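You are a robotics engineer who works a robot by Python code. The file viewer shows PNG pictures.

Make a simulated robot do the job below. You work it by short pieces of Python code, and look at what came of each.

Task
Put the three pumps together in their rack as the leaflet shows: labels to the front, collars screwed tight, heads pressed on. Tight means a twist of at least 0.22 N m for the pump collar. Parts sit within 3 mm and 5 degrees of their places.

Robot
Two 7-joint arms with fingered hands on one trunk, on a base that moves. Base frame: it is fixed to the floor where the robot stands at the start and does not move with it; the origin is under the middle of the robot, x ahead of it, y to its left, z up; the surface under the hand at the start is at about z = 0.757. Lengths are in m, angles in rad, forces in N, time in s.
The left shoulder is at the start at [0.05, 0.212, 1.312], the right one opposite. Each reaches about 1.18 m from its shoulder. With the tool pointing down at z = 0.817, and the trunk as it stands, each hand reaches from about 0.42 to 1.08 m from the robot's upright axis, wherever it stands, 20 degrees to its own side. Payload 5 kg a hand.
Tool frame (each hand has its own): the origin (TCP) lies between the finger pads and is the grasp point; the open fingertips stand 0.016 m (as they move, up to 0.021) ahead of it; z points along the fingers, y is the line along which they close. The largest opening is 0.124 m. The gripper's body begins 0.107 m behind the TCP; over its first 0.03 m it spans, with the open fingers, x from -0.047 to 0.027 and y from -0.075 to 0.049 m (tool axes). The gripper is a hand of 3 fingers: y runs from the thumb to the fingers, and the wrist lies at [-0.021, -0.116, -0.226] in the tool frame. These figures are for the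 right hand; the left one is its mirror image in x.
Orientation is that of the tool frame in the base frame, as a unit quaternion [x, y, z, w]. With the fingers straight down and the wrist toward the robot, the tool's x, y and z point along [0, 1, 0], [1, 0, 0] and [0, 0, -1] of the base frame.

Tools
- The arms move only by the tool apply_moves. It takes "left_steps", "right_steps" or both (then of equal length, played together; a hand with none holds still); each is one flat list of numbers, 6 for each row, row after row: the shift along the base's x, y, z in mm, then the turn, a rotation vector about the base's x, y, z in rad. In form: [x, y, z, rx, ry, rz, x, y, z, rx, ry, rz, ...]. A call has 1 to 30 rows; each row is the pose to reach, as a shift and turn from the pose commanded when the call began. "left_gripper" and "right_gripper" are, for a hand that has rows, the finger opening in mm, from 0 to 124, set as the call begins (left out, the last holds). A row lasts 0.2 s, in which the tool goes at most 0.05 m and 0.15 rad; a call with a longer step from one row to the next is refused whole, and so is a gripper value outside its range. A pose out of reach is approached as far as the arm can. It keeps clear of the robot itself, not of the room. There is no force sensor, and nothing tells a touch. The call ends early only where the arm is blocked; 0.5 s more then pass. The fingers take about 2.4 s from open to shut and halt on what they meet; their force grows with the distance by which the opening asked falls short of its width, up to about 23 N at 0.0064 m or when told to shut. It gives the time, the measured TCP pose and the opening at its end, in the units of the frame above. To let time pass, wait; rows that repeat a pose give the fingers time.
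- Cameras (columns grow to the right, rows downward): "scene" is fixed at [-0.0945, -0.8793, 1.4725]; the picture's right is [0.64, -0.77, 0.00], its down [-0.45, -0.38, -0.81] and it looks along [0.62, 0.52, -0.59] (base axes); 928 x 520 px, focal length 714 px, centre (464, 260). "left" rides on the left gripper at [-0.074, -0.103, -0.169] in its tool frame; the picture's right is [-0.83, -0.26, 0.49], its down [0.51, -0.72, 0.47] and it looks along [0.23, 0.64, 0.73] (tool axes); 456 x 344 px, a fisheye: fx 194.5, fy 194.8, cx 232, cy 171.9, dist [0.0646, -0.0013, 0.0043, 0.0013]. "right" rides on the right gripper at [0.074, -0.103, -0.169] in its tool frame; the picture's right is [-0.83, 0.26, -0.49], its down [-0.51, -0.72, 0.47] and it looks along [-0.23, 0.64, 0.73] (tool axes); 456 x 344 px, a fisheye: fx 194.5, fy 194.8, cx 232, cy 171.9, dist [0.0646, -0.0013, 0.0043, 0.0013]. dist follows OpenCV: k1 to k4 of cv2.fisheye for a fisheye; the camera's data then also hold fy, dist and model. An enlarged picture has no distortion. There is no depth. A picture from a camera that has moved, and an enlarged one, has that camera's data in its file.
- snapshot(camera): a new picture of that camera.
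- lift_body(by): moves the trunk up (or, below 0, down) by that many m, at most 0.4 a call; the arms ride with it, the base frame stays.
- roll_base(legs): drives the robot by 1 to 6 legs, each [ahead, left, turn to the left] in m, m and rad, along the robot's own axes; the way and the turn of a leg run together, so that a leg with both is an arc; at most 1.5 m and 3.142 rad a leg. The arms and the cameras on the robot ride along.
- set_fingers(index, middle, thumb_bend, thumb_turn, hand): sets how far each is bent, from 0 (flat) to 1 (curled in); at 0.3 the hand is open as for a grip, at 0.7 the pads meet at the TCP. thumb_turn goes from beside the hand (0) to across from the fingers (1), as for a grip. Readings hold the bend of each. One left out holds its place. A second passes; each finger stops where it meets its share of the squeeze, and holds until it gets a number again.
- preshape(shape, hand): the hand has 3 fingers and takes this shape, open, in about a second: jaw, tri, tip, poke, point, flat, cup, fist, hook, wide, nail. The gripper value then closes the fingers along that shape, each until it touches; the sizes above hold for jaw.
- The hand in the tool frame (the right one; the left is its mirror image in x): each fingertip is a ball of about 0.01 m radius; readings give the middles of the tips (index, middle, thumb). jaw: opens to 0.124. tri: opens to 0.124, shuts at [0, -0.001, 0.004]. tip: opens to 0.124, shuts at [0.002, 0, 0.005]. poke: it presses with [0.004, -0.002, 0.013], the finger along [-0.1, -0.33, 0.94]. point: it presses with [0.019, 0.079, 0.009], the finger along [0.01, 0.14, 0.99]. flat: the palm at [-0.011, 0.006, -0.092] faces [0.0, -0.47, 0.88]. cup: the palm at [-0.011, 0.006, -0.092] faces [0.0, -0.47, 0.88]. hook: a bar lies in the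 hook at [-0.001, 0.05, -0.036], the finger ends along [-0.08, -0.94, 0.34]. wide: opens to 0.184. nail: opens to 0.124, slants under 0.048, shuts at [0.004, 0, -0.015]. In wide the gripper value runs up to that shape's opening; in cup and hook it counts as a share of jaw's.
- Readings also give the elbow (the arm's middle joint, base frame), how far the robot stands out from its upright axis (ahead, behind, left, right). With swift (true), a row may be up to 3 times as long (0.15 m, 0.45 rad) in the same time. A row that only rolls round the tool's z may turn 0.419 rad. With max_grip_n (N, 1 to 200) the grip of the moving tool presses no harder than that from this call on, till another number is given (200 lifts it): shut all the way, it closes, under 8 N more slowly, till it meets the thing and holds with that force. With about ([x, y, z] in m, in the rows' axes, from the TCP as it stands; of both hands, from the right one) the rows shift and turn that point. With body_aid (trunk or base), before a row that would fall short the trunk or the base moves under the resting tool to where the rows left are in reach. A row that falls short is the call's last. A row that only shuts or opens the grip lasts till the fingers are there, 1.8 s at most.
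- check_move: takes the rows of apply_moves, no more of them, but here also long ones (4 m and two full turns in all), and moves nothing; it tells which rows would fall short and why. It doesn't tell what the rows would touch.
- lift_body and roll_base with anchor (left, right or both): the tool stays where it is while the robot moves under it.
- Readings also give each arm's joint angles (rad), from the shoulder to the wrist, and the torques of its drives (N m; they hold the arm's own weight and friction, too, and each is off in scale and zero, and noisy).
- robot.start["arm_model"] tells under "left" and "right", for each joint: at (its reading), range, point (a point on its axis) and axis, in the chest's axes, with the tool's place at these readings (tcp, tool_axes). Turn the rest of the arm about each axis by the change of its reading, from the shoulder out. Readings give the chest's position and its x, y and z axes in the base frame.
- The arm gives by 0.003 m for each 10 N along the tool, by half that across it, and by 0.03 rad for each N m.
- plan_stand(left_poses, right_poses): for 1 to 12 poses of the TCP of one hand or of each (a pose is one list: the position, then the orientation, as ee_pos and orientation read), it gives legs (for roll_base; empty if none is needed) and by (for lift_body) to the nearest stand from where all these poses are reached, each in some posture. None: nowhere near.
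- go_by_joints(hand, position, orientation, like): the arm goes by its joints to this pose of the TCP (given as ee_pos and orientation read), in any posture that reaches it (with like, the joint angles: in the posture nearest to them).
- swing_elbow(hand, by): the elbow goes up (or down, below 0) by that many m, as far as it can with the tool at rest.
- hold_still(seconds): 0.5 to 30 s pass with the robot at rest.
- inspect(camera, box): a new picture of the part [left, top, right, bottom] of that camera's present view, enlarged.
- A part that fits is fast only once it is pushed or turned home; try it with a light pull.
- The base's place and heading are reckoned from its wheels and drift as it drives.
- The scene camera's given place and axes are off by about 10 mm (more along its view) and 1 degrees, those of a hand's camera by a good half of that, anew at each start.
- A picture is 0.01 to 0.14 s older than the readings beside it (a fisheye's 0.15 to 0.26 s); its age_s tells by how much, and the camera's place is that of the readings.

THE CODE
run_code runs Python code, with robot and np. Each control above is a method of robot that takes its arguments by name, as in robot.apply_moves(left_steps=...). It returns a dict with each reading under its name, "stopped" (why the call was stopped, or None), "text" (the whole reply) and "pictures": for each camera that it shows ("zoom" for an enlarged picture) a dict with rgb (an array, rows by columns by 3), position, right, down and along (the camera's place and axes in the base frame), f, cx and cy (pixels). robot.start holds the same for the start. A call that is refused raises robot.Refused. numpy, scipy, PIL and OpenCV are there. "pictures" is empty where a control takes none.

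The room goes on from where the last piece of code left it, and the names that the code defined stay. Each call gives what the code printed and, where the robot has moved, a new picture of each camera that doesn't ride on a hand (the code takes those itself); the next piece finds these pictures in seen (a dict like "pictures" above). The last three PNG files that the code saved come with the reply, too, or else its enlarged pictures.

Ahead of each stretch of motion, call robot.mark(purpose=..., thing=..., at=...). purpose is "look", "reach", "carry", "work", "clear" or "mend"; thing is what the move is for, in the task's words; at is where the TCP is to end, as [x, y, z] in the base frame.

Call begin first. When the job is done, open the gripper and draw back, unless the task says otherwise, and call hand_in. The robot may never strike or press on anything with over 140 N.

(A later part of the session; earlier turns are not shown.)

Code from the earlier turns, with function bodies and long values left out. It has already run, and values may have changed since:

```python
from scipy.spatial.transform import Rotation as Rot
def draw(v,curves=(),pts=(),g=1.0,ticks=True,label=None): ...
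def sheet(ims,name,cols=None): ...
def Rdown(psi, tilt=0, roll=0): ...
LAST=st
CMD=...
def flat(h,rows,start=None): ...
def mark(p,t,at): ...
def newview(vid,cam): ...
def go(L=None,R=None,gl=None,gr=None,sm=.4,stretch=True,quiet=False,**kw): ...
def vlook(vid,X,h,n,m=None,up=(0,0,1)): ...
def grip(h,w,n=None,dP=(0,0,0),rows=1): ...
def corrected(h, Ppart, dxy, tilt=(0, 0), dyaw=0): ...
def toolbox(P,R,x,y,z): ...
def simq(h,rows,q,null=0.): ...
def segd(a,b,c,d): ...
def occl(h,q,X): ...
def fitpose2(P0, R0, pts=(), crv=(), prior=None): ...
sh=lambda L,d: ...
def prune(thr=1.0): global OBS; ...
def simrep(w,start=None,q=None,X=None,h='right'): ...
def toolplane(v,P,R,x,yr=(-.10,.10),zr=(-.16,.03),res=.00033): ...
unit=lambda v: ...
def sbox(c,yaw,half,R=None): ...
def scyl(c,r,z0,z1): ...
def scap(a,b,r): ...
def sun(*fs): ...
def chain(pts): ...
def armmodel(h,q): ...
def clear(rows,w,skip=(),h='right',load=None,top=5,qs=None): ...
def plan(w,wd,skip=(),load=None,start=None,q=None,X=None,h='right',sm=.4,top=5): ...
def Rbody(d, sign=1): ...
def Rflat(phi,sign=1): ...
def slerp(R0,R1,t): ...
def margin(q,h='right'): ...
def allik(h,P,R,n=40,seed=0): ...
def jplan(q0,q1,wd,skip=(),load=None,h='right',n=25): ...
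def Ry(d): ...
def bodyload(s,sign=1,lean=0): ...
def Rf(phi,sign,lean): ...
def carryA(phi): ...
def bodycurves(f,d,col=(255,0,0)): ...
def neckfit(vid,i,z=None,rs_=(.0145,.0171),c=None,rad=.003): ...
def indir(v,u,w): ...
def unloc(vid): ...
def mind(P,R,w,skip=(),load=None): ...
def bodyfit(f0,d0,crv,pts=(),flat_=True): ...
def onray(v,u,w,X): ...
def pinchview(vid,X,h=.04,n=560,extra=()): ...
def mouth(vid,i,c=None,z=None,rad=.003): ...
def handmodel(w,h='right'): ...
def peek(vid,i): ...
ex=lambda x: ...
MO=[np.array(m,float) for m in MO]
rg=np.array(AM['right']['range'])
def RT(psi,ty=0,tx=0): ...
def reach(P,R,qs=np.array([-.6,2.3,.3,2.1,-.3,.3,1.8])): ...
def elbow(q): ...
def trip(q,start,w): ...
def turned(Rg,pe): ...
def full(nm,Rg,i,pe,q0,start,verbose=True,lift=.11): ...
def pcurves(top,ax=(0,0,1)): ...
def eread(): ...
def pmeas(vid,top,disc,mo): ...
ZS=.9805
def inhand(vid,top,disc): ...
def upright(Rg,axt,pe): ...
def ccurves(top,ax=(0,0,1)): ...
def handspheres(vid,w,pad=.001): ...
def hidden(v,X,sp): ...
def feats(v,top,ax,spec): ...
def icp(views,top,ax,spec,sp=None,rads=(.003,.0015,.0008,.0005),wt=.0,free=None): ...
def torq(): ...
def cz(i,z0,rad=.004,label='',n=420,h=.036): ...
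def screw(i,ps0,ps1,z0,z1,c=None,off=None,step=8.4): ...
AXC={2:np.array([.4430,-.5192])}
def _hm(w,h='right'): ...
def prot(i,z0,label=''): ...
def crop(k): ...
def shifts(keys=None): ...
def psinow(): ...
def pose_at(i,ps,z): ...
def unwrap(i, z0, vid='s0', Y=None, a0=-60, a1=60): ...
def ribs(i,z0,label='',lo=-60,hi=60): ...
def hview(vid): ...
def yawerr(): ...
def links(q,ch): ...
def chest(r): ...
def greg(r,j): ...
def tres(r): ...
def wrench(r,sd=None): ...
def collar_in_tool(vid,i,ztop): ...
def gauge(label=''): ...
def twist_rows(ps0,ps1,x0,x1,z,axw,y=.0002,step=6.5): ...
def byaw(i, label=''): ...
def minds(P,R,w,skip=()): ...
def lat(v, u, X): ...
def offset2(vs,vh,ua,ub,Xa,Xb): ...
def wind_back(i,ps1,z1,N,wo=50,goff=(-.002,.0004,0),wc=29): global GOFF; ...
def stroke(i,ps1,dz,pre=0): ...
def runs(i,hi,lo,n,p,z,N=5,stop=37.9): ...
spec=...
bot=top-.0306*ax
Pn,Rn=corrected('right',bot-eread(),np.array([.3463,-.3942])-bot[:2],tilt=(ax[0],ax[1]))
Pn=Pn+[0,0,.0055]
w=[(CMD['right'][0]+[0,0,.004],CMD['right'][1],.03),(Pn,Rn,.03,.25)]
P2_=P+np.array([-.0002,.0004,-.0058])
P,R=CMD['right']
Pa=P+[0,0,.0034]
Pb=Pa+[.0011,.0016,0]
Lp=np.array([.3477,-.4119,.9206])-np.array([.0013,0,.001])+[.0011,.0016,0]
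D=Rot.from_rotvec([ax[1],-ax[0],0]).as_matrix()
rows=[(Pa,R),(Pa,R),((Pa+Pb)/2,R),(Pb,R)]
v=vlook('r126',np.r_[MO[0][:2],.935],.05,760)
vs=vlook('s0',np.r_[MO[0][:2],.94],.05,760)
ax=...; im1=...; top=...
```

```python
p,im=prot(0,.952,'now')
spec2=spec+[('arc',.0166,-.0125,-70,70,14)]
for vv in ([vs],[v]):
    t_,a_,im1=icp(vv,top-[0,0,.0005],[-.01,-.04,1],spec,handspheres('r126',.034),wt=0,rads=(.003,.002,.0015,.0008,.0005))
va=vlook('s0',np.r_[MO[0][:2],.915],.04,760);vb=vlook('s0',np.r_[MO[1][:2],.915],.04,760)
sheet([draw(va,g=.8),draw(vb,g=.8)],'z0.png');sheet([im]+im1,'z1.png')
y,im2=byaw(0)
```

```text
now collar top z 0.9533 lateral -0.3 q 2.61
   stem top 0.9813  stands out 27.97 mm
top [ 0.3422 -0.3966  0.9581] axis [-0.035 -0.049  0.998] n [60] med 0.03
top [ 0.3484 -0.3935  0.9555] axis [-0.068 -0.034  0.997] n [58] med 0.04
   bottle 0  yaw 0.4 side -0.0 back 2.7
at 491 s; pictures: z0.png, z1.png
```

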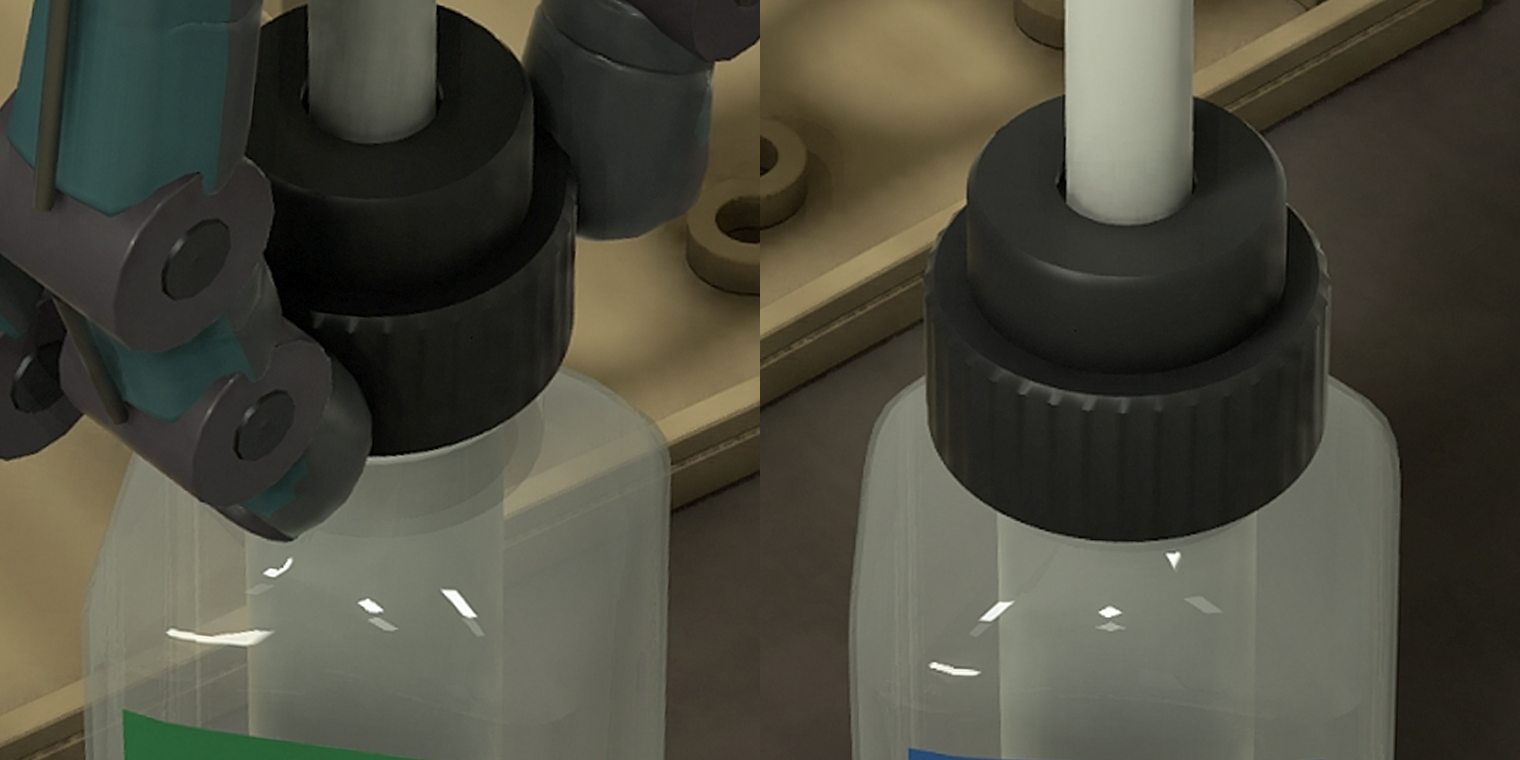

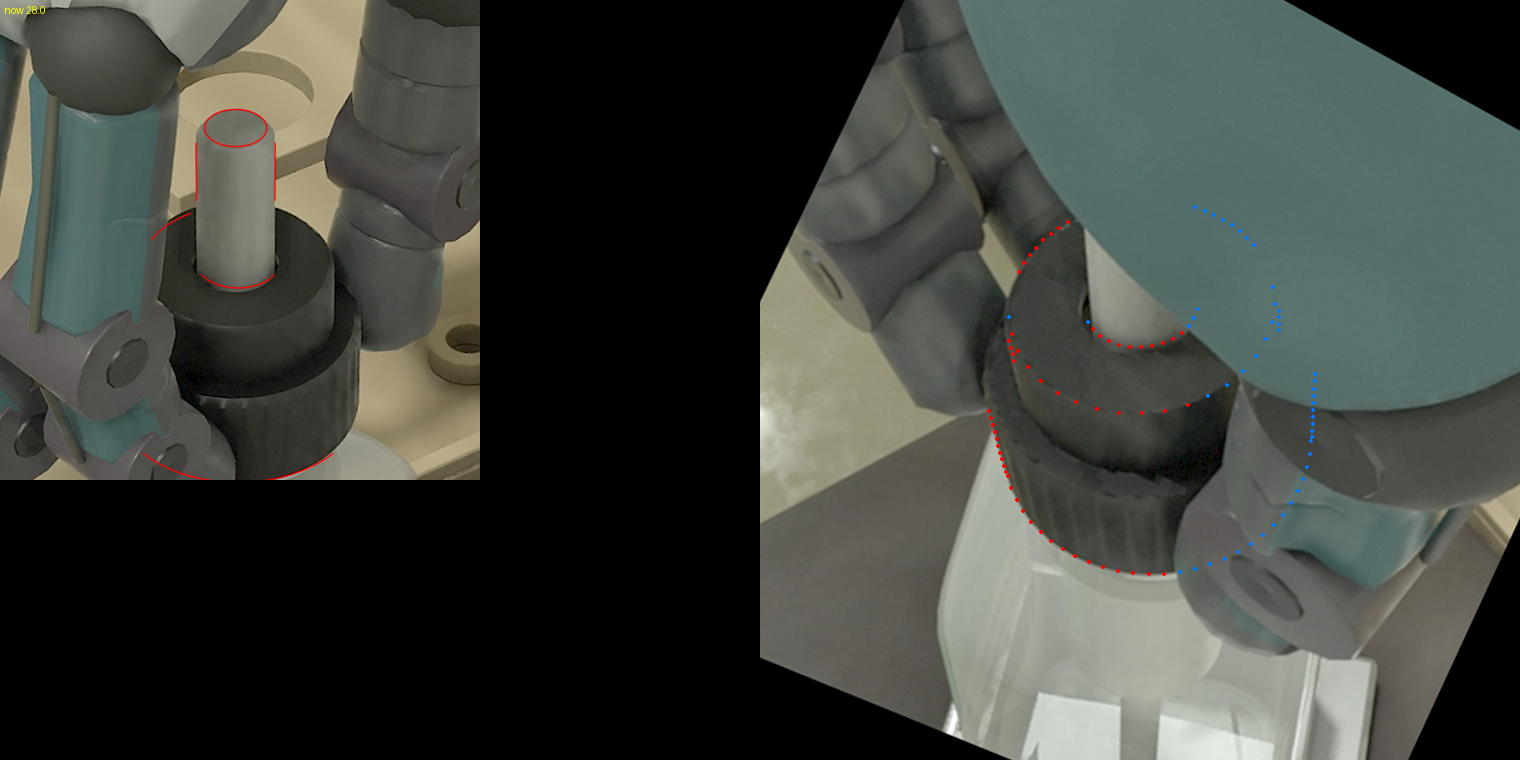

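```python
P,R=CMD['right']
go(R={'rows':[(P+[0,-.0008,.0018],R)]},quiet=True)
grip('right',48,None)
newview('r127','right')
v=vlook('r127',np.r_[MO[0][:2],.935],.05,760);vs=vlook('s0',np.r_[MO[0][:2],.94],.05,760)
p,im=prot(0,.951,'released')
top,ax,im1=icp([v,vs],np.array([.3468,-.393,ZS-p]),[-.02,-.02,1],spec,handspheres('r127',.048),wt=0,rads=(.004,.003,.0015,.0008,.0005))
print('bottom',np.round(top-.0306*ax,4));y,im2=byaw(0)
sheet(im1,'z0.png')
```

```text
t 492.5 w 0.0469 tips [[0.0079, 0.0335, 0.0046], [-0.015, 0.034, 0.0044], [-0.0003, -0.0346, 0.0041]]
released collar top z 0.9500 lateral 0.5 q 3.33
   stem top 0.9806  stands out 30.55 mm
top [ 0.3473 -0.3928  0.95  ] axis [0.011 0.008 1.   ] n [67, 66] med 0.10
bottom [ 0.347  -0.393   0.9194]
   bottle 0  yaw 0.2 side 0.5 back 1.3
at 493 s; pictures: scene, z0.png
```

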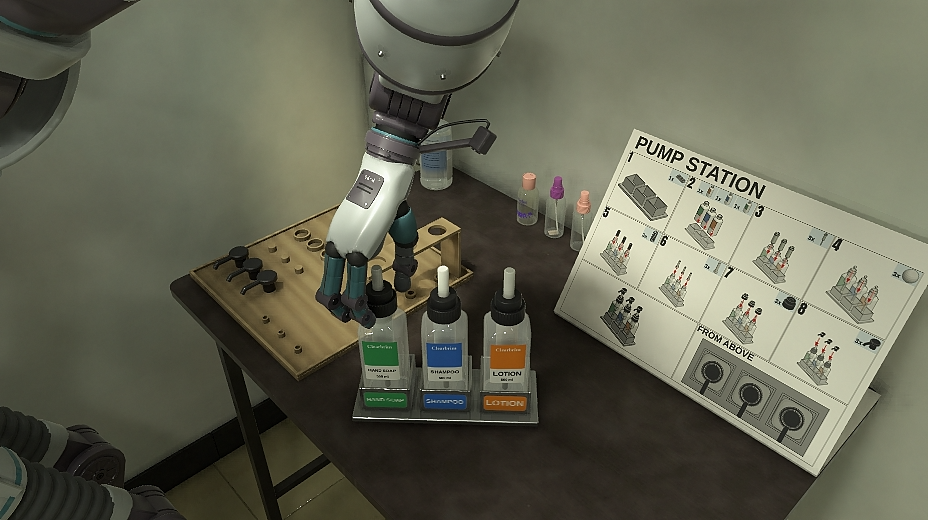

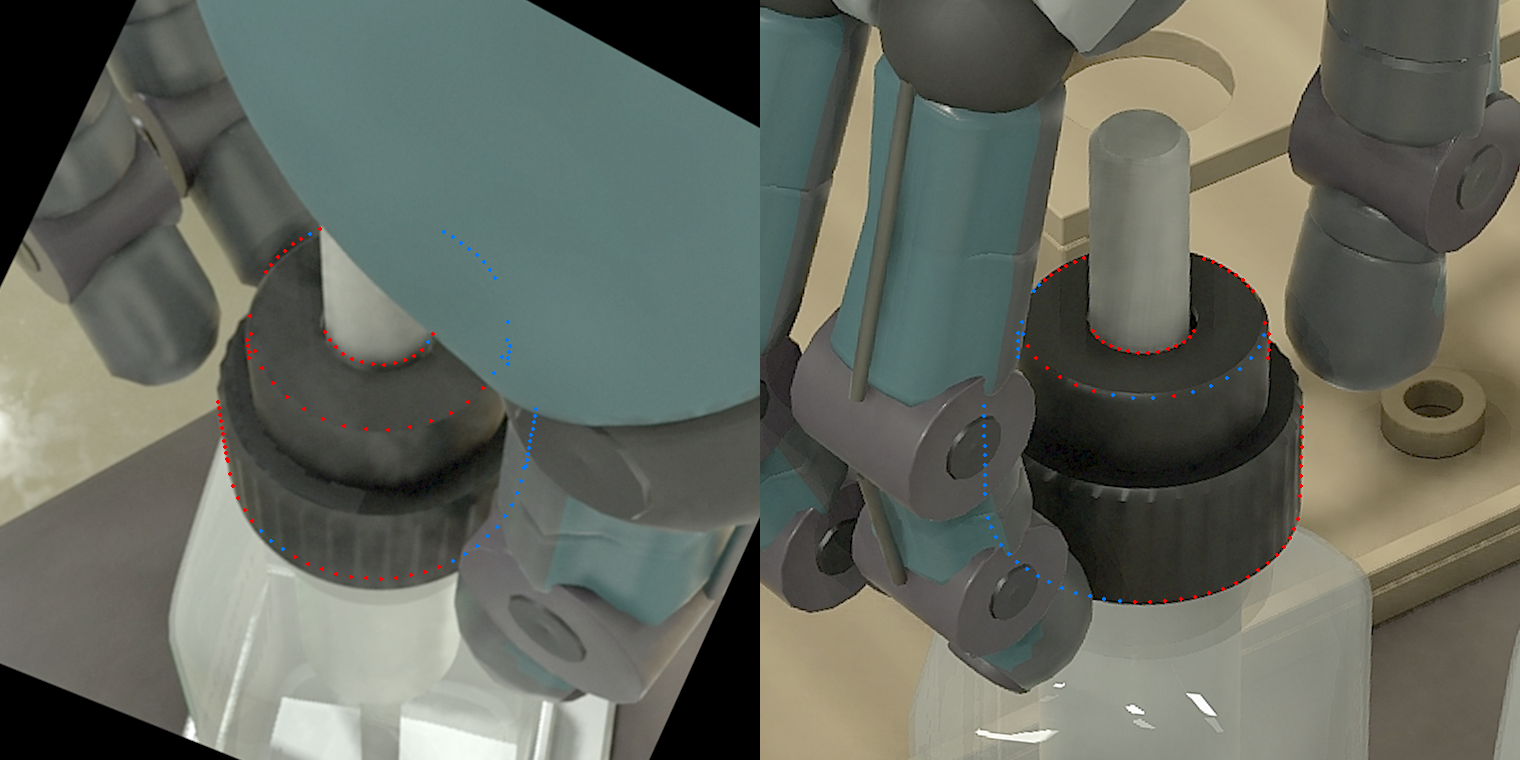

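```python
AXC[0]=np.array([.3473,-.3935]);GOFF=np.array([-.002,.0004,0])
for ps in (25,35,40,45,50,55,60,225,230,235,240,245,250):
    print(ps,minds(*pose_at(0,ps,.925),.05,('stem0','top0','bottle0')),minds(*pose_at(0,ps,.925),.034,('stem0','top0','bottle0'))[0])
rows=screw(0,180,242,.9335,.9335)+screw(0,242,44,.9335,.925)
o=simq('right',rows,LAST['right_joint angles']);Q=np.array([x[0] for x in o])
print(np.round(np.minimum(Q-rg[:,0],rg[:,1]-Q).min(0),2),max(x[1] for x in o),np.round(Q[7],2),np.round(Q[-1],2))
clear(rows,.05,('stem0','top0','bottle0'),qs=Q)
print([ '%.3f'%occl('right',Q[k],np.r_[MO[0][:2],.96]) for k in range(8,len(Q),3)])
```

```text
25 [(28, 'bottle1', 'middle'), (35, 'top1', 'middle'), (46, 'stem1', 'palm')] (30, 'bottle1', 'middle')
35 [(33, 'bottle1', 'middle'), (41, 'top1', 'middle'), (50, 'stem1', 'palm')] (33, 'bottle1', 'middle')
40 [(36, 'bottle1', 'middle'), (44, 'top1', 'middle'), (52, 'stem1', 'palm')] (35, 'bottle1', 'middle')
45 [(39, 'bottle1', 'middle'), (48, 'top1', 'middle'), (54, 'stem1', 'palm')] (37, 'bottle1', 'middle')
50 [(41, 'bottle1', 'thumb'), (49, 'top1', 'thumb'), (56, 'stem1', 'palm')] (39, 'bottle1', 'middle')
55 [(38, 'bottle1', 'thumb'), (46, 'top1', 'thumb'), (57, 'stem1', 'palm')] (40, 'bottle1', 'thumb')
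60 [(36, 'bottle1', 'thumb'), (43, 'top1', 'thumb'), (55, 'stem1', 'thumb')] (38, 'bottle1', 'thumb')
225 [(33, 'bottle1', 'index'), (41, 'top1', 'index'), (55, 'stem1', 'index')] (33, 'bottle1', 'index')
230 [(30, 'bottle1', 'index'), (37, 'top1', 'index'), (51, 'stem1', 'index')] (32, 'bottle1', 'index')
235 [(28, 'bottle1', 'index'), (34, 'top1', 'index'), (47, 'stem1', 'index')] (30, 'bottle1', 'index')
240 [(26, 'bottle1', 'index'), (31, 'top1', 'index'), (43, 'stem1', 'index')] (28, 'bottle1', 'index')
245 [(24, 'bottle1', 'index'), (27, 'top1', 'index'), (39, 'stem1', 'index')] (26, 'top1', 'index')
250 [(23, 'bottle1', 'index'), (23, 'top1', 'index'), (35, 'stem1', 'index')] (22, 'top1', 'index')
[0.77 0.13 1.66 0.02 1.23 0.79 1.49] 0.0019276275694373427 [-0.39  2.44  0.11  2.49 -1.63  1.21  0.25] [ 0.44  2.1  -0.91  2.45 -0.25  0.01  1.52]
  clear: top1 5 (thumb r21), stem1 10 (thumb r21), bottle1 13 (thumb r21), top2 80 (thumb r21), bottle2 86 (thumb r21)
['0.034', '0.035', '0.035', '0.033', '0.030', '0.027', '0.022', '0.018']
at 493 s; pictures: none, as the robot has not moved
```

```python
P0c,R0c=CMD['right'];tilt0=Rot.from_matrix(R0c@Rdown(180.3).T).as_rotvec()
rows=[];n=8
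for k in range(1,n+1):
    t=k/n;s=min(1,k/5);Rr=Rot.from_rotvec(tilt0*(1-s)).as_matrix()@Rdown(180.3+(238-180.3)*t)
    Pp=pose_at(0,180.3+(238-180.3)*t,.9340)[0]+(1-s)*(P0c-pose_at(0,180.3,.9340)[0]);rows.append((Pp,Rr))
o=simq('right',rows,LAST['right_joint angles']);clear(rows,.05,('stem0','top0','bottle0'),qs=np.array([x[0] for x in o]),top=2)
c=robot.check_move(right_steps=flat('right',rows));assert 'every row' in c['text'],c['text']
mark('work','hand soap collar',pose_at(0,45,.931)[0])
go(R={'rows':rows})
newview('r128','right');ct,im0=collar_in_tool('r128',0,.950)
p,im=prot(0,.950,'before')
sheet([im0,im],'z0.png')
```

```text
clear: top1 32 (thumb r0), bottle1 33 (index r7)
8 rows
right t 494.6 cmd [ 0.3492 -0.3942  0.934 ] psi -122.0 err mm [0.3 0.8 1.8] mrad [-1.  2. -3.] w 0.0472 q [-0.4   2.33  0.17  2.48 -1.61  1.32  0.27] elbow [ 0.32 -0.56  1.5 ]
collar in tool [ -0.1  -0.1 -15.2] world [ 0.3485 -0.3932  0.95  ] q 2.58
before collar top z 0.9537 lateral -3.9 q 1.53
   stem top 0.9833  stands out 29.62 mm
at 495 s; pictures: scene, z0.png
```

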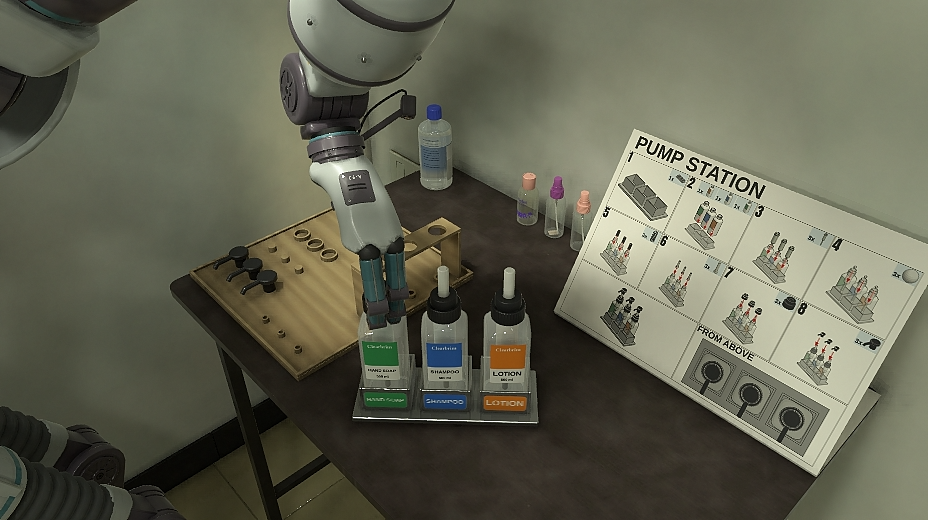

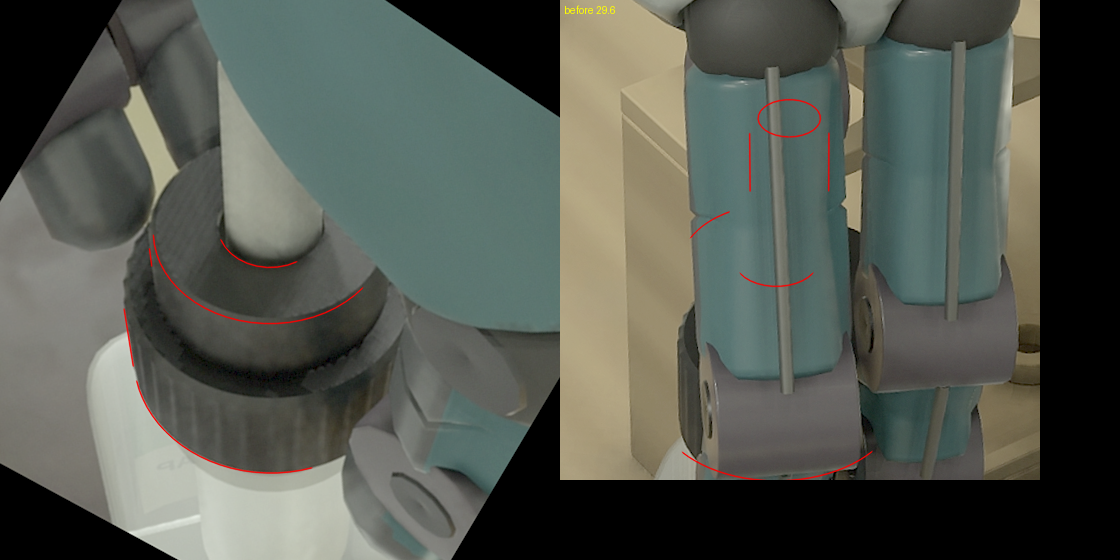

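```python
r=grip('right',29,5,rows=2);assert .028<r['right_gripper_width']<.043
stroke(0,85,3.9e-3*153/360,.0010)
p,im=prot(0,.9485,'stroke1');y,im2=byaw(0);shifts(['L','R'])
newview('r129','right');ct,im0=collar_in_tool('r129',0,ZS-p)
sheet([im0,im,im2],'z0.png')
```

```text
t 495.8 w 0.0328 tips [[0.0078, 0.0264, 0.0049], [-0.0151, 0.0266, 0.005], [-0.0012, -0.0291, 0.0044]]
19 rows
right t 500.0 cmd [ 0.3453 -0.3937  0.9313] psi 85.0 err mm [-0.1  1.   2.7] mrad [4. 2. 1.] w 0.0323 q [ 0.37  2.03 -0.68  2.3  -0.59  0.57  1.39] elbow [ 0.09 -0.65  1.48]
   end Mz 0.03 F tool [ 1.1 -0.7 -0. ] yaw lag 1.2 tips [[0.0088, 0.0255, 0.0049], [-0.0151, 0.0266, 0.005], [-0.0012, -0.0291, 0.0044]] eread [-0.1  1.   2.7]
stroke1 collar top z 0.9473 lateral -1.3 q 2.82
   stem top 0.9792  stands out 31.94 mm
   bottle 0  yaw 2.1 side 0.3 back 0.4
   shifts mm {'L': (0.0, -0.1, 0.97), 'R': (0.0, 0.0, 1.0)}
collar in tool [ -0.6   0.7 -15. ] world [ 0.3466 -0.3931  0.9486] q 3.34
at 500 s; pictures: scene, z0.png
```

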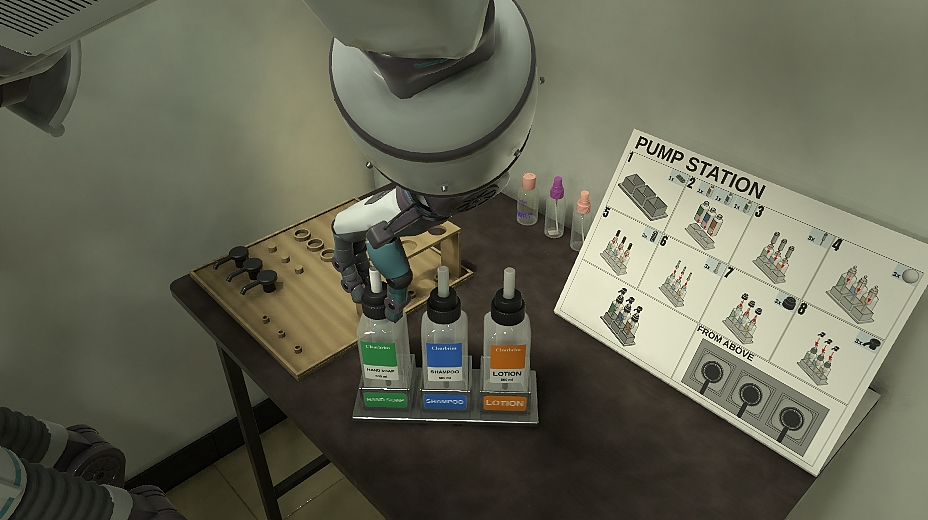

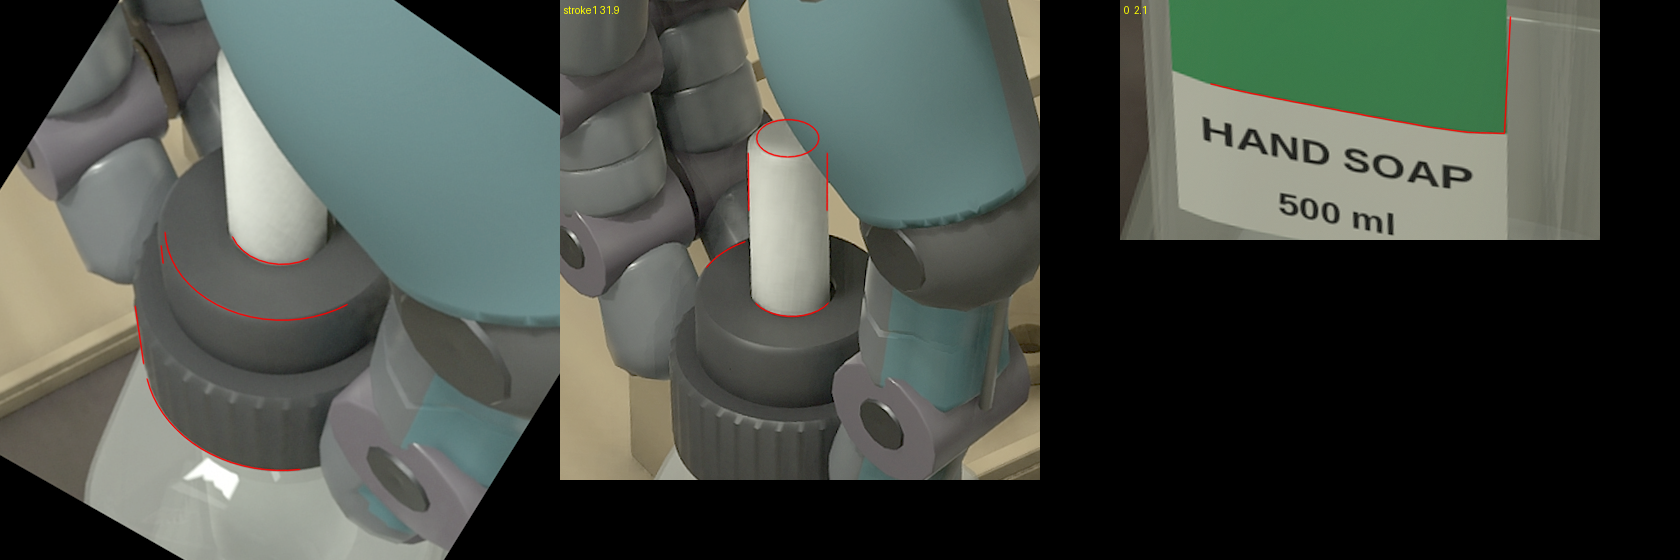

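```python
stroke(0,45,3.9e-3*40/360,0)
z=.9340-3.9e-3*193/360
for k in range(2):
    wind_back(0,238,z,5)
    stroke(0,45,3.9e-3*193/360,.0003);z-=3.9e-3*193/360
    s=shifts(['L','R']);assert all(abs(x[0])<.8 and abs(x[1])<.8 for x in s.values())
    newview('r130','right');ct,im0=collar_in_tool('r130',0,z+.016)
    assert abs(ct[0]+.002)<.005 and abs(ct[1])<.004
print(z)
vs=vlook('s0',np.r_[MO[0][:2],.94],.05,560)
sheet([im0,draw(vs,g=.6)],'z0.png')
```

```text
5 rows
right t 501.3 cmd [ 0.3456 -0.3924  0.9309] psi 45.0 err mm [-0.1  1.1  2.9] mrad [ 5.  7. -5.] w 0.0323 q [ 0.46  2.12 -0.9   2.46 -0.34  0.04  1.61] elbow [ 0.06 -0.63  1.51]
   end Mz -0.04 F tool [ 0.5 -1.1 -1.1] yaw lag -5.0 tips [[0.0088, 0.0255, 0.0049], [-0.0151, 0.0266, 0.005], [-0.0012, -0.0291, 0.0044]] eread [-0.1  1.1  2.9]
t 502.8 w 0.0496 tips [[0.0094, 0.0353, 0.0046], [-0.0144, 0.0346, 0.0043], [0.0002, -0.0361, 0.0035]]
  clear: top1 5 (thumb r9), stem1 11 (thumb r9)
Traceback (most recent call last):
  File "code267", line 5, in <module>
    wind_back(0,238,z,5)
    ~~~~~~~~~^^^^^^^^^^^
  File "code231", line 10, in wind_back
    c=robot.check_move(right_steps=flat('right',rows));assert 'every row' in c['text'],c['text']
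                                                              ^^^^^^^^^^^^^^^^^^^^^^^^
AssertionError: right hand would fall short: row 22, 23 (row 22: joint 4 at its end (1 is at the shoulder); short by 0.002 m and 2.793 rad; another posture of the arm reaches the last pose; with body_aid the robot looks for a place from which the rows are in reach)
right fingertips at the last pose, as now bent (base frame): [[0.338, -0.429, 0.928], [0.318, -0.415, 0.928], [0.368, -0.364, 0.929]]
at 503 s; pictures: scene
```

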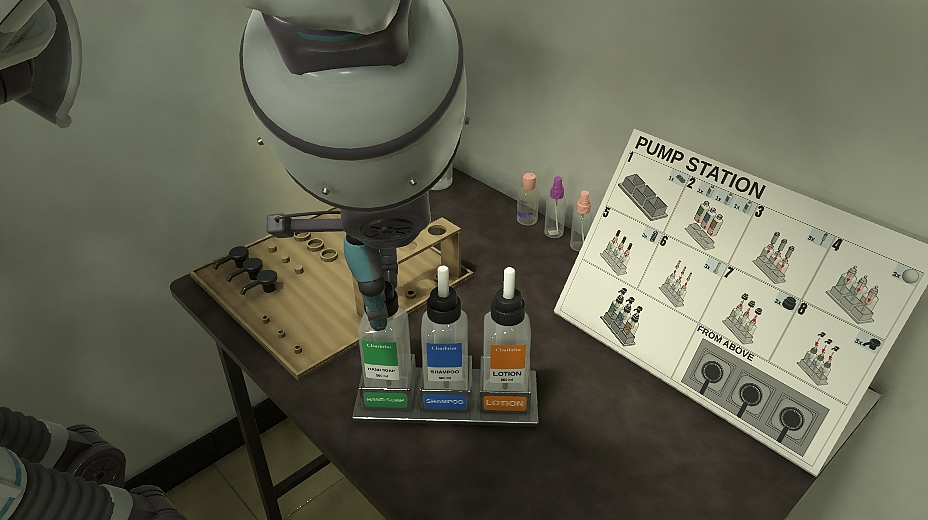

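```python
_flat=flat
def flat(h,rows):
    a=np.array(_flat(h,rows),float).reshape(-1,6);prev=np.zeros(3)
    for k in range(len(a)):
        v=a[k,3:];n=np.linalg.norm(v)
        if n>1e-6:
            alt=v*(1-2*np.pi/n)
            if np.linalg.norm(alt-prev)<np.linalg.norm(v-prev): v=alt
        a[k,3:]=v;prev=v
    return [round(float(x),5) for x in a.ravel()]
rows=screw(0,45,238,.9309,z)
print(np.round(np.array(flat('right',rows)).reshape(-1,6)[-4:],3))
c=robot.check_move(right_steps=flat('right',rows));print(c['text'])
```

```text
[[ 3.117 -2.595  0.868  0.     0.     2.929]
 [ 3.316 -2.372  0.912  0.     0.     3.076]
 [ 3.48  -2.123  0.956  0.     0.     3.222]
 [ 3.605 -1.852  1.     0.     0.     3.368]]
every row is in reach
right fingertips at the last pose, as now bent (base frame): [[0.338, -0.429, 0.928], [0.318, -0.415, 0.928], [0.368, -0.364, 0.929]]
at 503 s; pictures: scene
```

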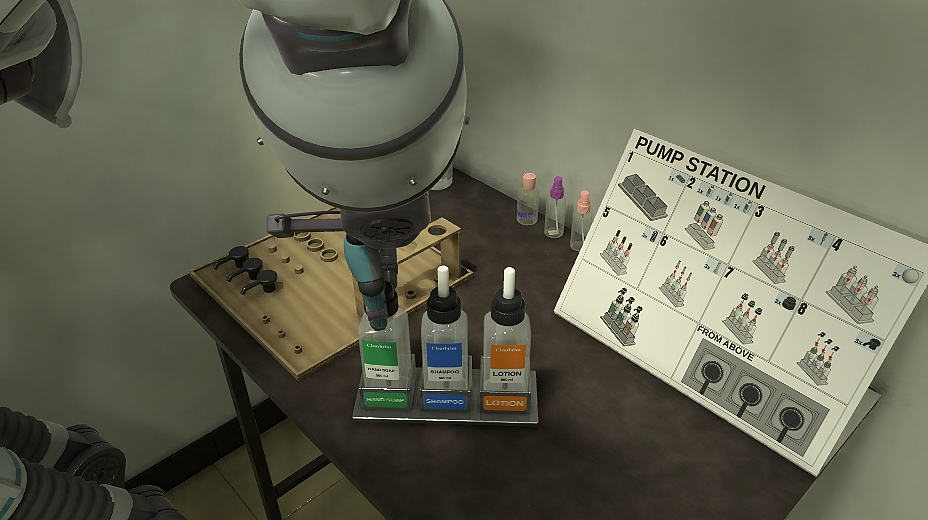

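```python
go(R={'rows':rows})
r=grip('right',29,5,rows=2);assert .028<r['right_gripper_width']<.043
for k in range(2):
    if k: wind_back(0,238,z,5,wo=49)
    stroke(0,45,3.9e-3*193/360,.0003);z-=3.9e-3*193/360
    s=shifts(['L','R']);assert all(abs(x[0])<.8 and abs(x[1])<.8 for x in s.values())
    newview('r130','right');ct,im0=collar_in_tool('r130',0,z+.016)
    assert abs(ct[0]+.002)<.005 and abs(ct[1])<.004
print(z)
vs=vlook('s0',np.r_[MO[0][:2],.94],.05,560)
sheet([im0,draw(vs,g=.6)],'z0.png')
```

```text
23 rows
right t 507.8 cmd [ 0.3492 -0.3942  0.9319] psi -122.0 err mm [ 0.7 -0.2  1.9] mrad [ 2. -1.  4.] w 0.0499 q [-0.42  2.3   0.19  2.48 -1.62  1.35  0.26] elbow [ 0.31 -0.57  1.49]
t 508.9 w 0.0361 tips [[0.0091, 0.0273, 0.0056], [-0.0154, 0.027, 0.0035], [-0.0005, -0.029, 0.0042]]
23 rows
right t 514.0 cmd [ 0.3456 -0.3924  0.9295] psi 45.0 err mm [-0.7  1.   2.4] mrad [ 2.  4. -8.] w 0.0366 q [ 0.46  2.12 -0.91  2.46 -0.36  0.04  1.63] elbow [ 0.06 -0.64  1.51]
   end Mz -0.03 F tool [ 0.7 -2.5  1.2] yaw lag -7.6 tips [[0.0079, 0.0271, 0.0049], [-0.015, 0.026, 0.0039], [-0.0003, -0.0293, 0.0026]] eread [-0.7  1.   2.4]
   shifts mm {'L': (0.0, -0.1, 0.97), 'R': (0.0, 0.0, 1.0)}
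collar in tool [ -0.2   1.3 -14.5] world [ 0.3467 -0.3933  0.9458] q 3.84
t 515.2 w 0.0472 tips [[0.0079, 0.0337, 0.0043], [-0.0161, 0.0335, 0.004], [-0.0008, -0.035, 0.0029]]
  clear: top1 5 (thumb r9), stem1 10 (thumb r9)
23 rows
right t 520.1 cmd [ 0.3492 -0.3942  0.9298] psi -122.0 err mm [0.2 0.9 1.5] mrad [5. 3. 4.] w 0.0495 q [-0.42  2.27  0.21  2.48 -1.63  1.38  0.26] elbow [ 0.31 -0.57  1.48]
t 521.6 w 0.0348 tips [[0.0094, 0.028, 0.0052], [-0.016, 0.0245, 0.0043], [-0.0003, -0.0297, 0.0031]]
23 rows
right t 526.7 cmd [ 0.3456 -0.3924  0.9274] psi 45.0 err mm [-0.7 -0.3  3.2] mrad [-2.  1.  1.] w 0.0341 q [ 0.44  2.1  -0.9   2.45 -0.41  0.02  1.66] elbow [ 0.06 -0.64  1.51]
   end Mz -0.06 F tool [ 0.2 -2.7 -2.1] yaw lag 1.4 tips [[0.0093, 0.027, 0.0047], [-0.016, 0.0245, 0.0043], [0.0003, -0.0284, 0.0039]] eread [-0.7 -0.3  3.2]
   shifts mm {'L': (0.0, -0.1, 0.97), 'R': (0.0, 0.0, 1.0)}
collar in tool [  0.7   0.9 -14.6] world [ 0.3451 -0.3919  0.9437] q 3.58
0.9277274999999999
at 527 s; pictures: scene, z0.png
```

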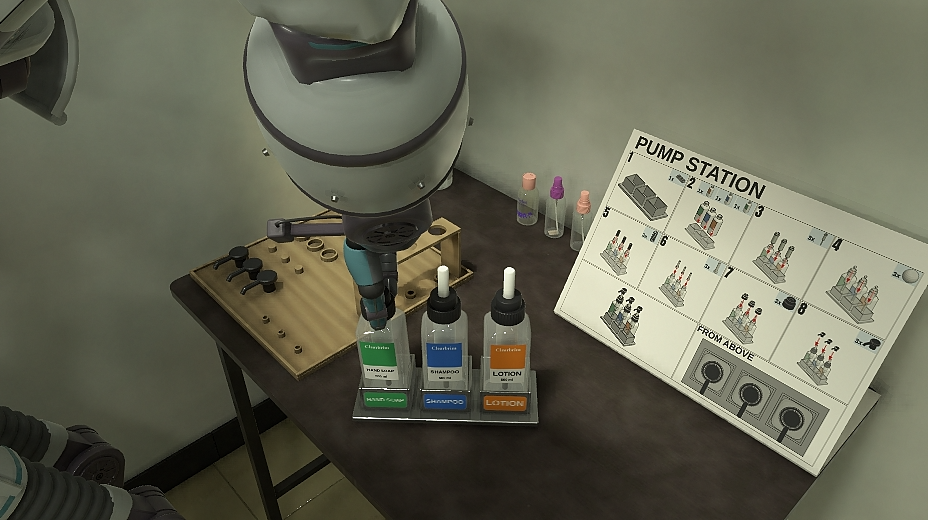

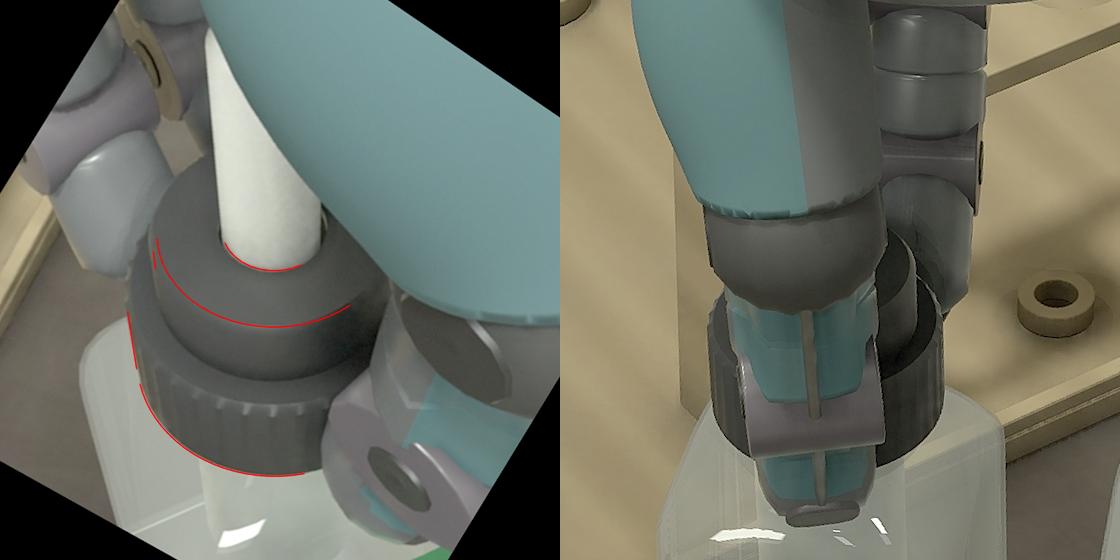

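```python
wind_back(0,238,z,5,wo=49)
stroke(0,88,3.9e-3*150/360,.0003);z-=3.9e-3*150/360
p,im=prot(0,.9423,'stroke4');shifts(['L','R'])
newview('r131','right');ct,im0=collar_in_tool('r131',0,ZS-p)
sheet([im0,im],'z0.png')
```

```text
t 528.0 w 0.0474 tips [[0.0086, 0.0332, 0.0057], [-0.016, 0.0342, 0.0044], [-0.0008, -0.0363, 0.0041]]
  clear: top1 5 (thumb r9), stem1 10 (thumb r9)
23 rows
right t 533.0 cmd [ 0.3492 -0.3942  0.9277] psi -122.0 err mm [-0.4  1.1  2.4] mrad [-4. -1.  5.] w 0.0473 q [-0.46  2.24  0.24  2.48 -1.65  1.42  0.27] elbow [ 0.31 -0.58  1.47]
t 534.4 w 0.0351 tips [[0.0095, 0.0283, 0.0044], [-0.0163, 0.0271, 0.0033], [-0.0007, -0.0298, 0.0034]]
18 rows
right t 538.3 cmd [ 0.3453 -0.3938  0.9258] psi 88.0 err mm [0.3 0.8 1.1] mrad [ 2.  2. -1.] w 0.0345 q [ 0.38  1.98 -0.67  2.28 -0.69  0.63  1.44] elbow [ 0.09 -0.66  1.46]
   end Mz -0.11 F tool [ 0.6 -1.  -1.7] yaw lag -1.1 tips [[0.0084, 0.0266, 0.0051], [-0.0163, 0.0271, 0.0033], [-0.0001, -0.0284, 0.0038]] eread [0.3 0.8 1.1]
stroke4 collar top z 0.9415 lateral -1.1 q 2.72
   stem top 0.9798  stands out 38.33 mm
   shifts mm {'L': (0.0, -0.1, 0.97), 'R': (0.0, 0.0, 1.0)}
collar in tool [ -0.5   1.7 -14.9] world [ 0.3466 -0.3919  0.9422] q 3.39
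at 538 s; pictures: scene, z0.png
```

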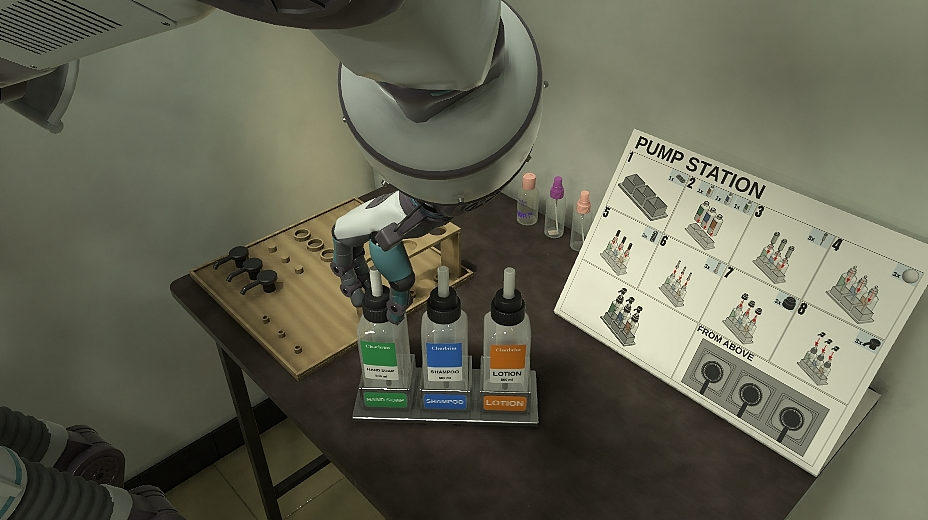

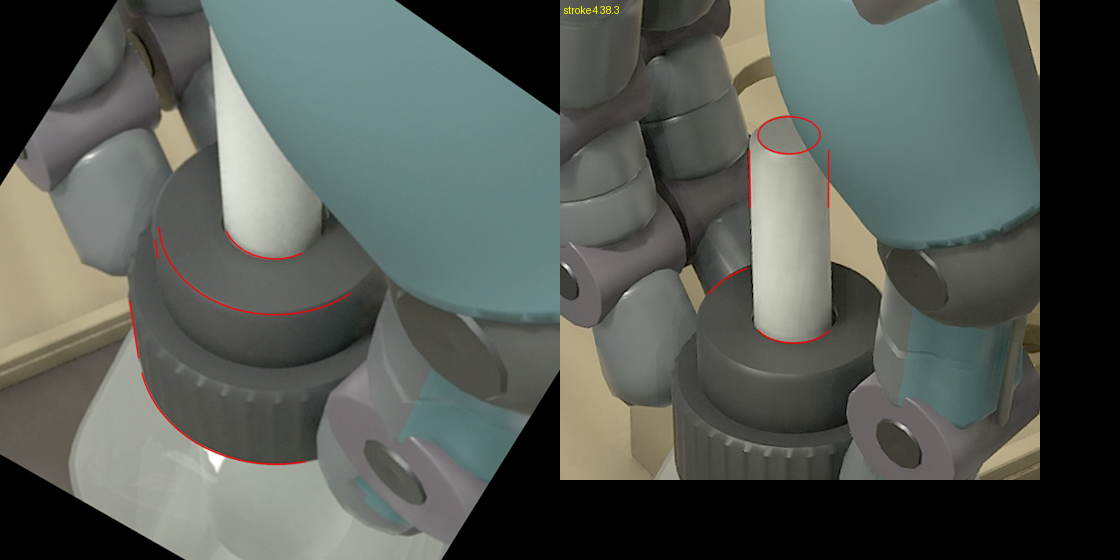

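```python
stroke(0,44,3.9e-3*44/360,0)
newview('r132','right');ct,im1=collar_in_tool('r132',0,.9415)
rows=twist_rows(44,102,-.002,.001,.925,AXC[0],.0002,8.3)
o=simq('right',rows,LAST['right_joint angles']);d=clear(rows,.05,('stem0','top0','bottle0'),qs=np.array([x[0] for x in o]),top=2)
mark('reach','hand soap collar',rows[-1][0])
grip('right',50,None)
c=robot.check_move(right_steps=flat('right',rows));assert 'every row' in c['text'],c['text']
go(R={'rows':rows});gauge('free')
newview('r133','right');ct,im0=collar_in_tool('r133',0,.9415)
p,im=prot(0,.9415,'free');y,im2=byaw(0)
sheet([im1,im0,im,im2],'z0.png',cols=2)
```

```text
6 rows
right t 540.2 cmd [ 0.3456 -0.3923  0.9253] psi 44.0 err mm [-0.4 -0.5  2.4] mrad [-1.  3. -1.] w 0.034 q [ 0.44  2.1  -0.9   2.45 -0.42  0.01  1.69] elbow [ 0.07 -0.64  1.51]
   end Mz -0.19 F tool [-2.2 -4.1 -2.5] yaw lag -0.9 tips [[0.0075, 0.0259, 0.0059], [-0.0168, 0.029, 0.0048], [-0.0004, -0.0272, 0.0041]] eread [-0.4 -0.5  2.4]
collar in tool [ -5.9   2.6 -14.2] world [ 0.35   -0.3958  0.9415] q 3.17
  clear: top1 10 (thumb r6), bottle1 17 (thumb r6)
t 541.5 w 0.0489 tips [[0.0076, 0.0346, 0.0045], [-0.0161, 0.0351, 0.0046], [-0.0005, -0.0363, 0.0035]]
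7 rows
right t 543.5 cmd [ 0.3483 -0.3935  0.925 ] psi 102.0 err mm [-0.5  0.5  2. ] mrad [-2. -0.  1.] w 0.0489 q [ 0.31  1.92 -0.54  2.24 -0.79  0.81  1.37] elbow [ 0.1  -0.67  1.44]
   free Mz -0.06 F tool [-0.1 -0.5  0. ] yaw lag 1.0 tips [[0.0076, 0.0346, 0.0045], [-0.0161, 0.0351, 0.0046], [-0.0005, -0.0363, 0.0035]] eread [-0.5  0.5  2. ]
collar in tool [  0.1   1.9 -14.8] world [ 0.3482 -0.3927  0.9415] q 3.31
free collar top z 0.9421 lateral 1.2 q 3.47
   stem top 0.9809  stands out 38.81 mm
   bottle 0  yaw -3.2 side 1.3 back 1.6
at 543 s; pictures: scene, z0.png
```

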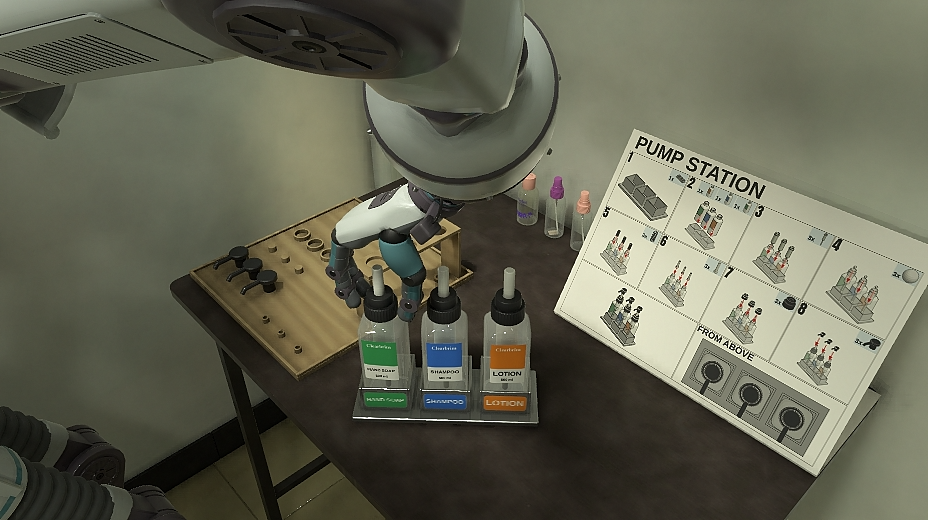

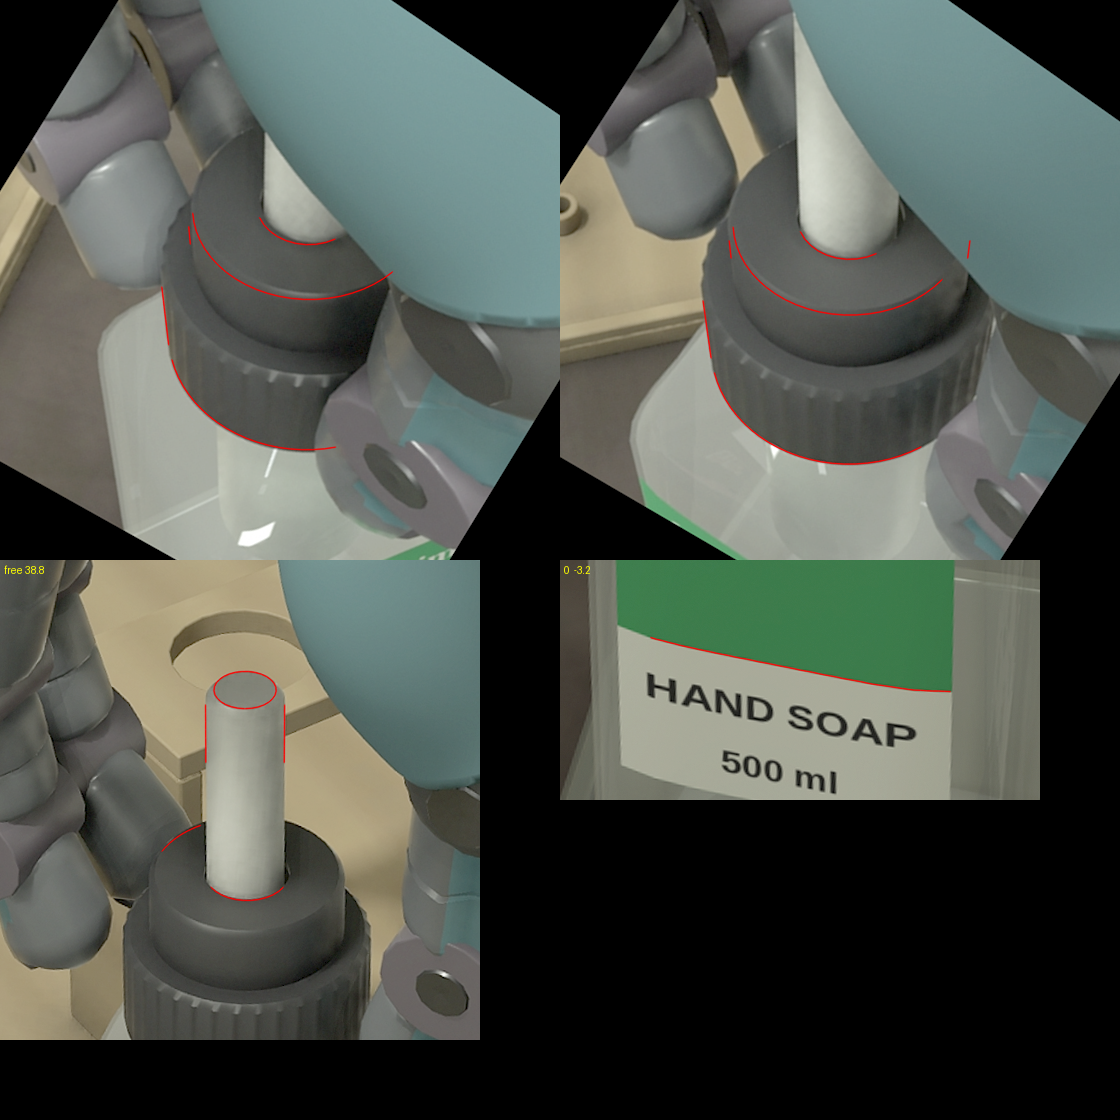

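```python
P,R=CMD['right'];P=P-R[:,0]*.0017+R[:,1]*.0010
go(R={'rows':[(P,R)]},quiet=True)
AXW=(P+R@np.array([.002,.0002,0]))[:2];print(AXW)
r=grip('right',29,200,rows=2);gauge('gripped')
newview('r134','right');ct,im1=collar_in_tool('r134',0,.9415)
assert -.001<ct[0]<.005
rows=twist_rows(102,87,.002,.001,.9236,AXW)
mark('work','hand soap collar',rows[-1][0])
go(R={'rows':rows});gauge('15deg')
newview('r135','right');ct,im0=collar_in_tool('r135',0,.9415)
y,im2=byaw(0);shifts(['L','R'])
sheet([im1,im0,im2],'z0.png')
```

```text
[ 0.3478 -0.3924]
t 545.5 w 0.0333 tips [[0.0098, 0.0265, 0.005], [-0.0152, 0.0238, 0.0044], [0.0002, -0.0278, 0.0037]]
   gripped Mz 0.04 F tool [ 0.2  0.3 -1.3] yaw lag 0.8 tips [[0.0098, 0.0265, 0.005], [-0.0152, 0.0238, 0.0044], [0.0002, -0.0278, 0.0037]] eread [-0.7  0.7  1.6]
collar in tool [  0.1   2.2 -15.3] world [ 0.3483 -0.3901  0.9415] q 3.15
3 rows
right t 546.6 cmd [ 0.3488 -0.3926  0.9236] psi 87.0 err mm [-0.8 -0.9  0.6] mrad [-2.  4.  6.] w 0.032 q [ 0.37  1.98 -0.66  2.28 -0.7   0.61  1.46] elbow [ 0.09 -0.66  1.46]
   15deg Mz -0.18 F tool [0.1 1.  1.4] yaw lag 6.4 tips [[0.009, 0.0248, 0.0054], [-0.0152, 0.0238, 0.0044], [-0.0038, -0.0294, 0.0025]] eread [-0.8 -0.9  0.6]
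collar in tool [ -1.3   1.1 -14.9] world [ 0.3499 -0.3909  0.9415] q 3.10
   bottle 0  yaw -4.3 side 1.4 back 1.9
   shifts mm {'L': (0.0, -0.1, 0.97), 'R': (0.0, 0.0, 1.0)}
at 547 s; pictures: scene, z0.png
```

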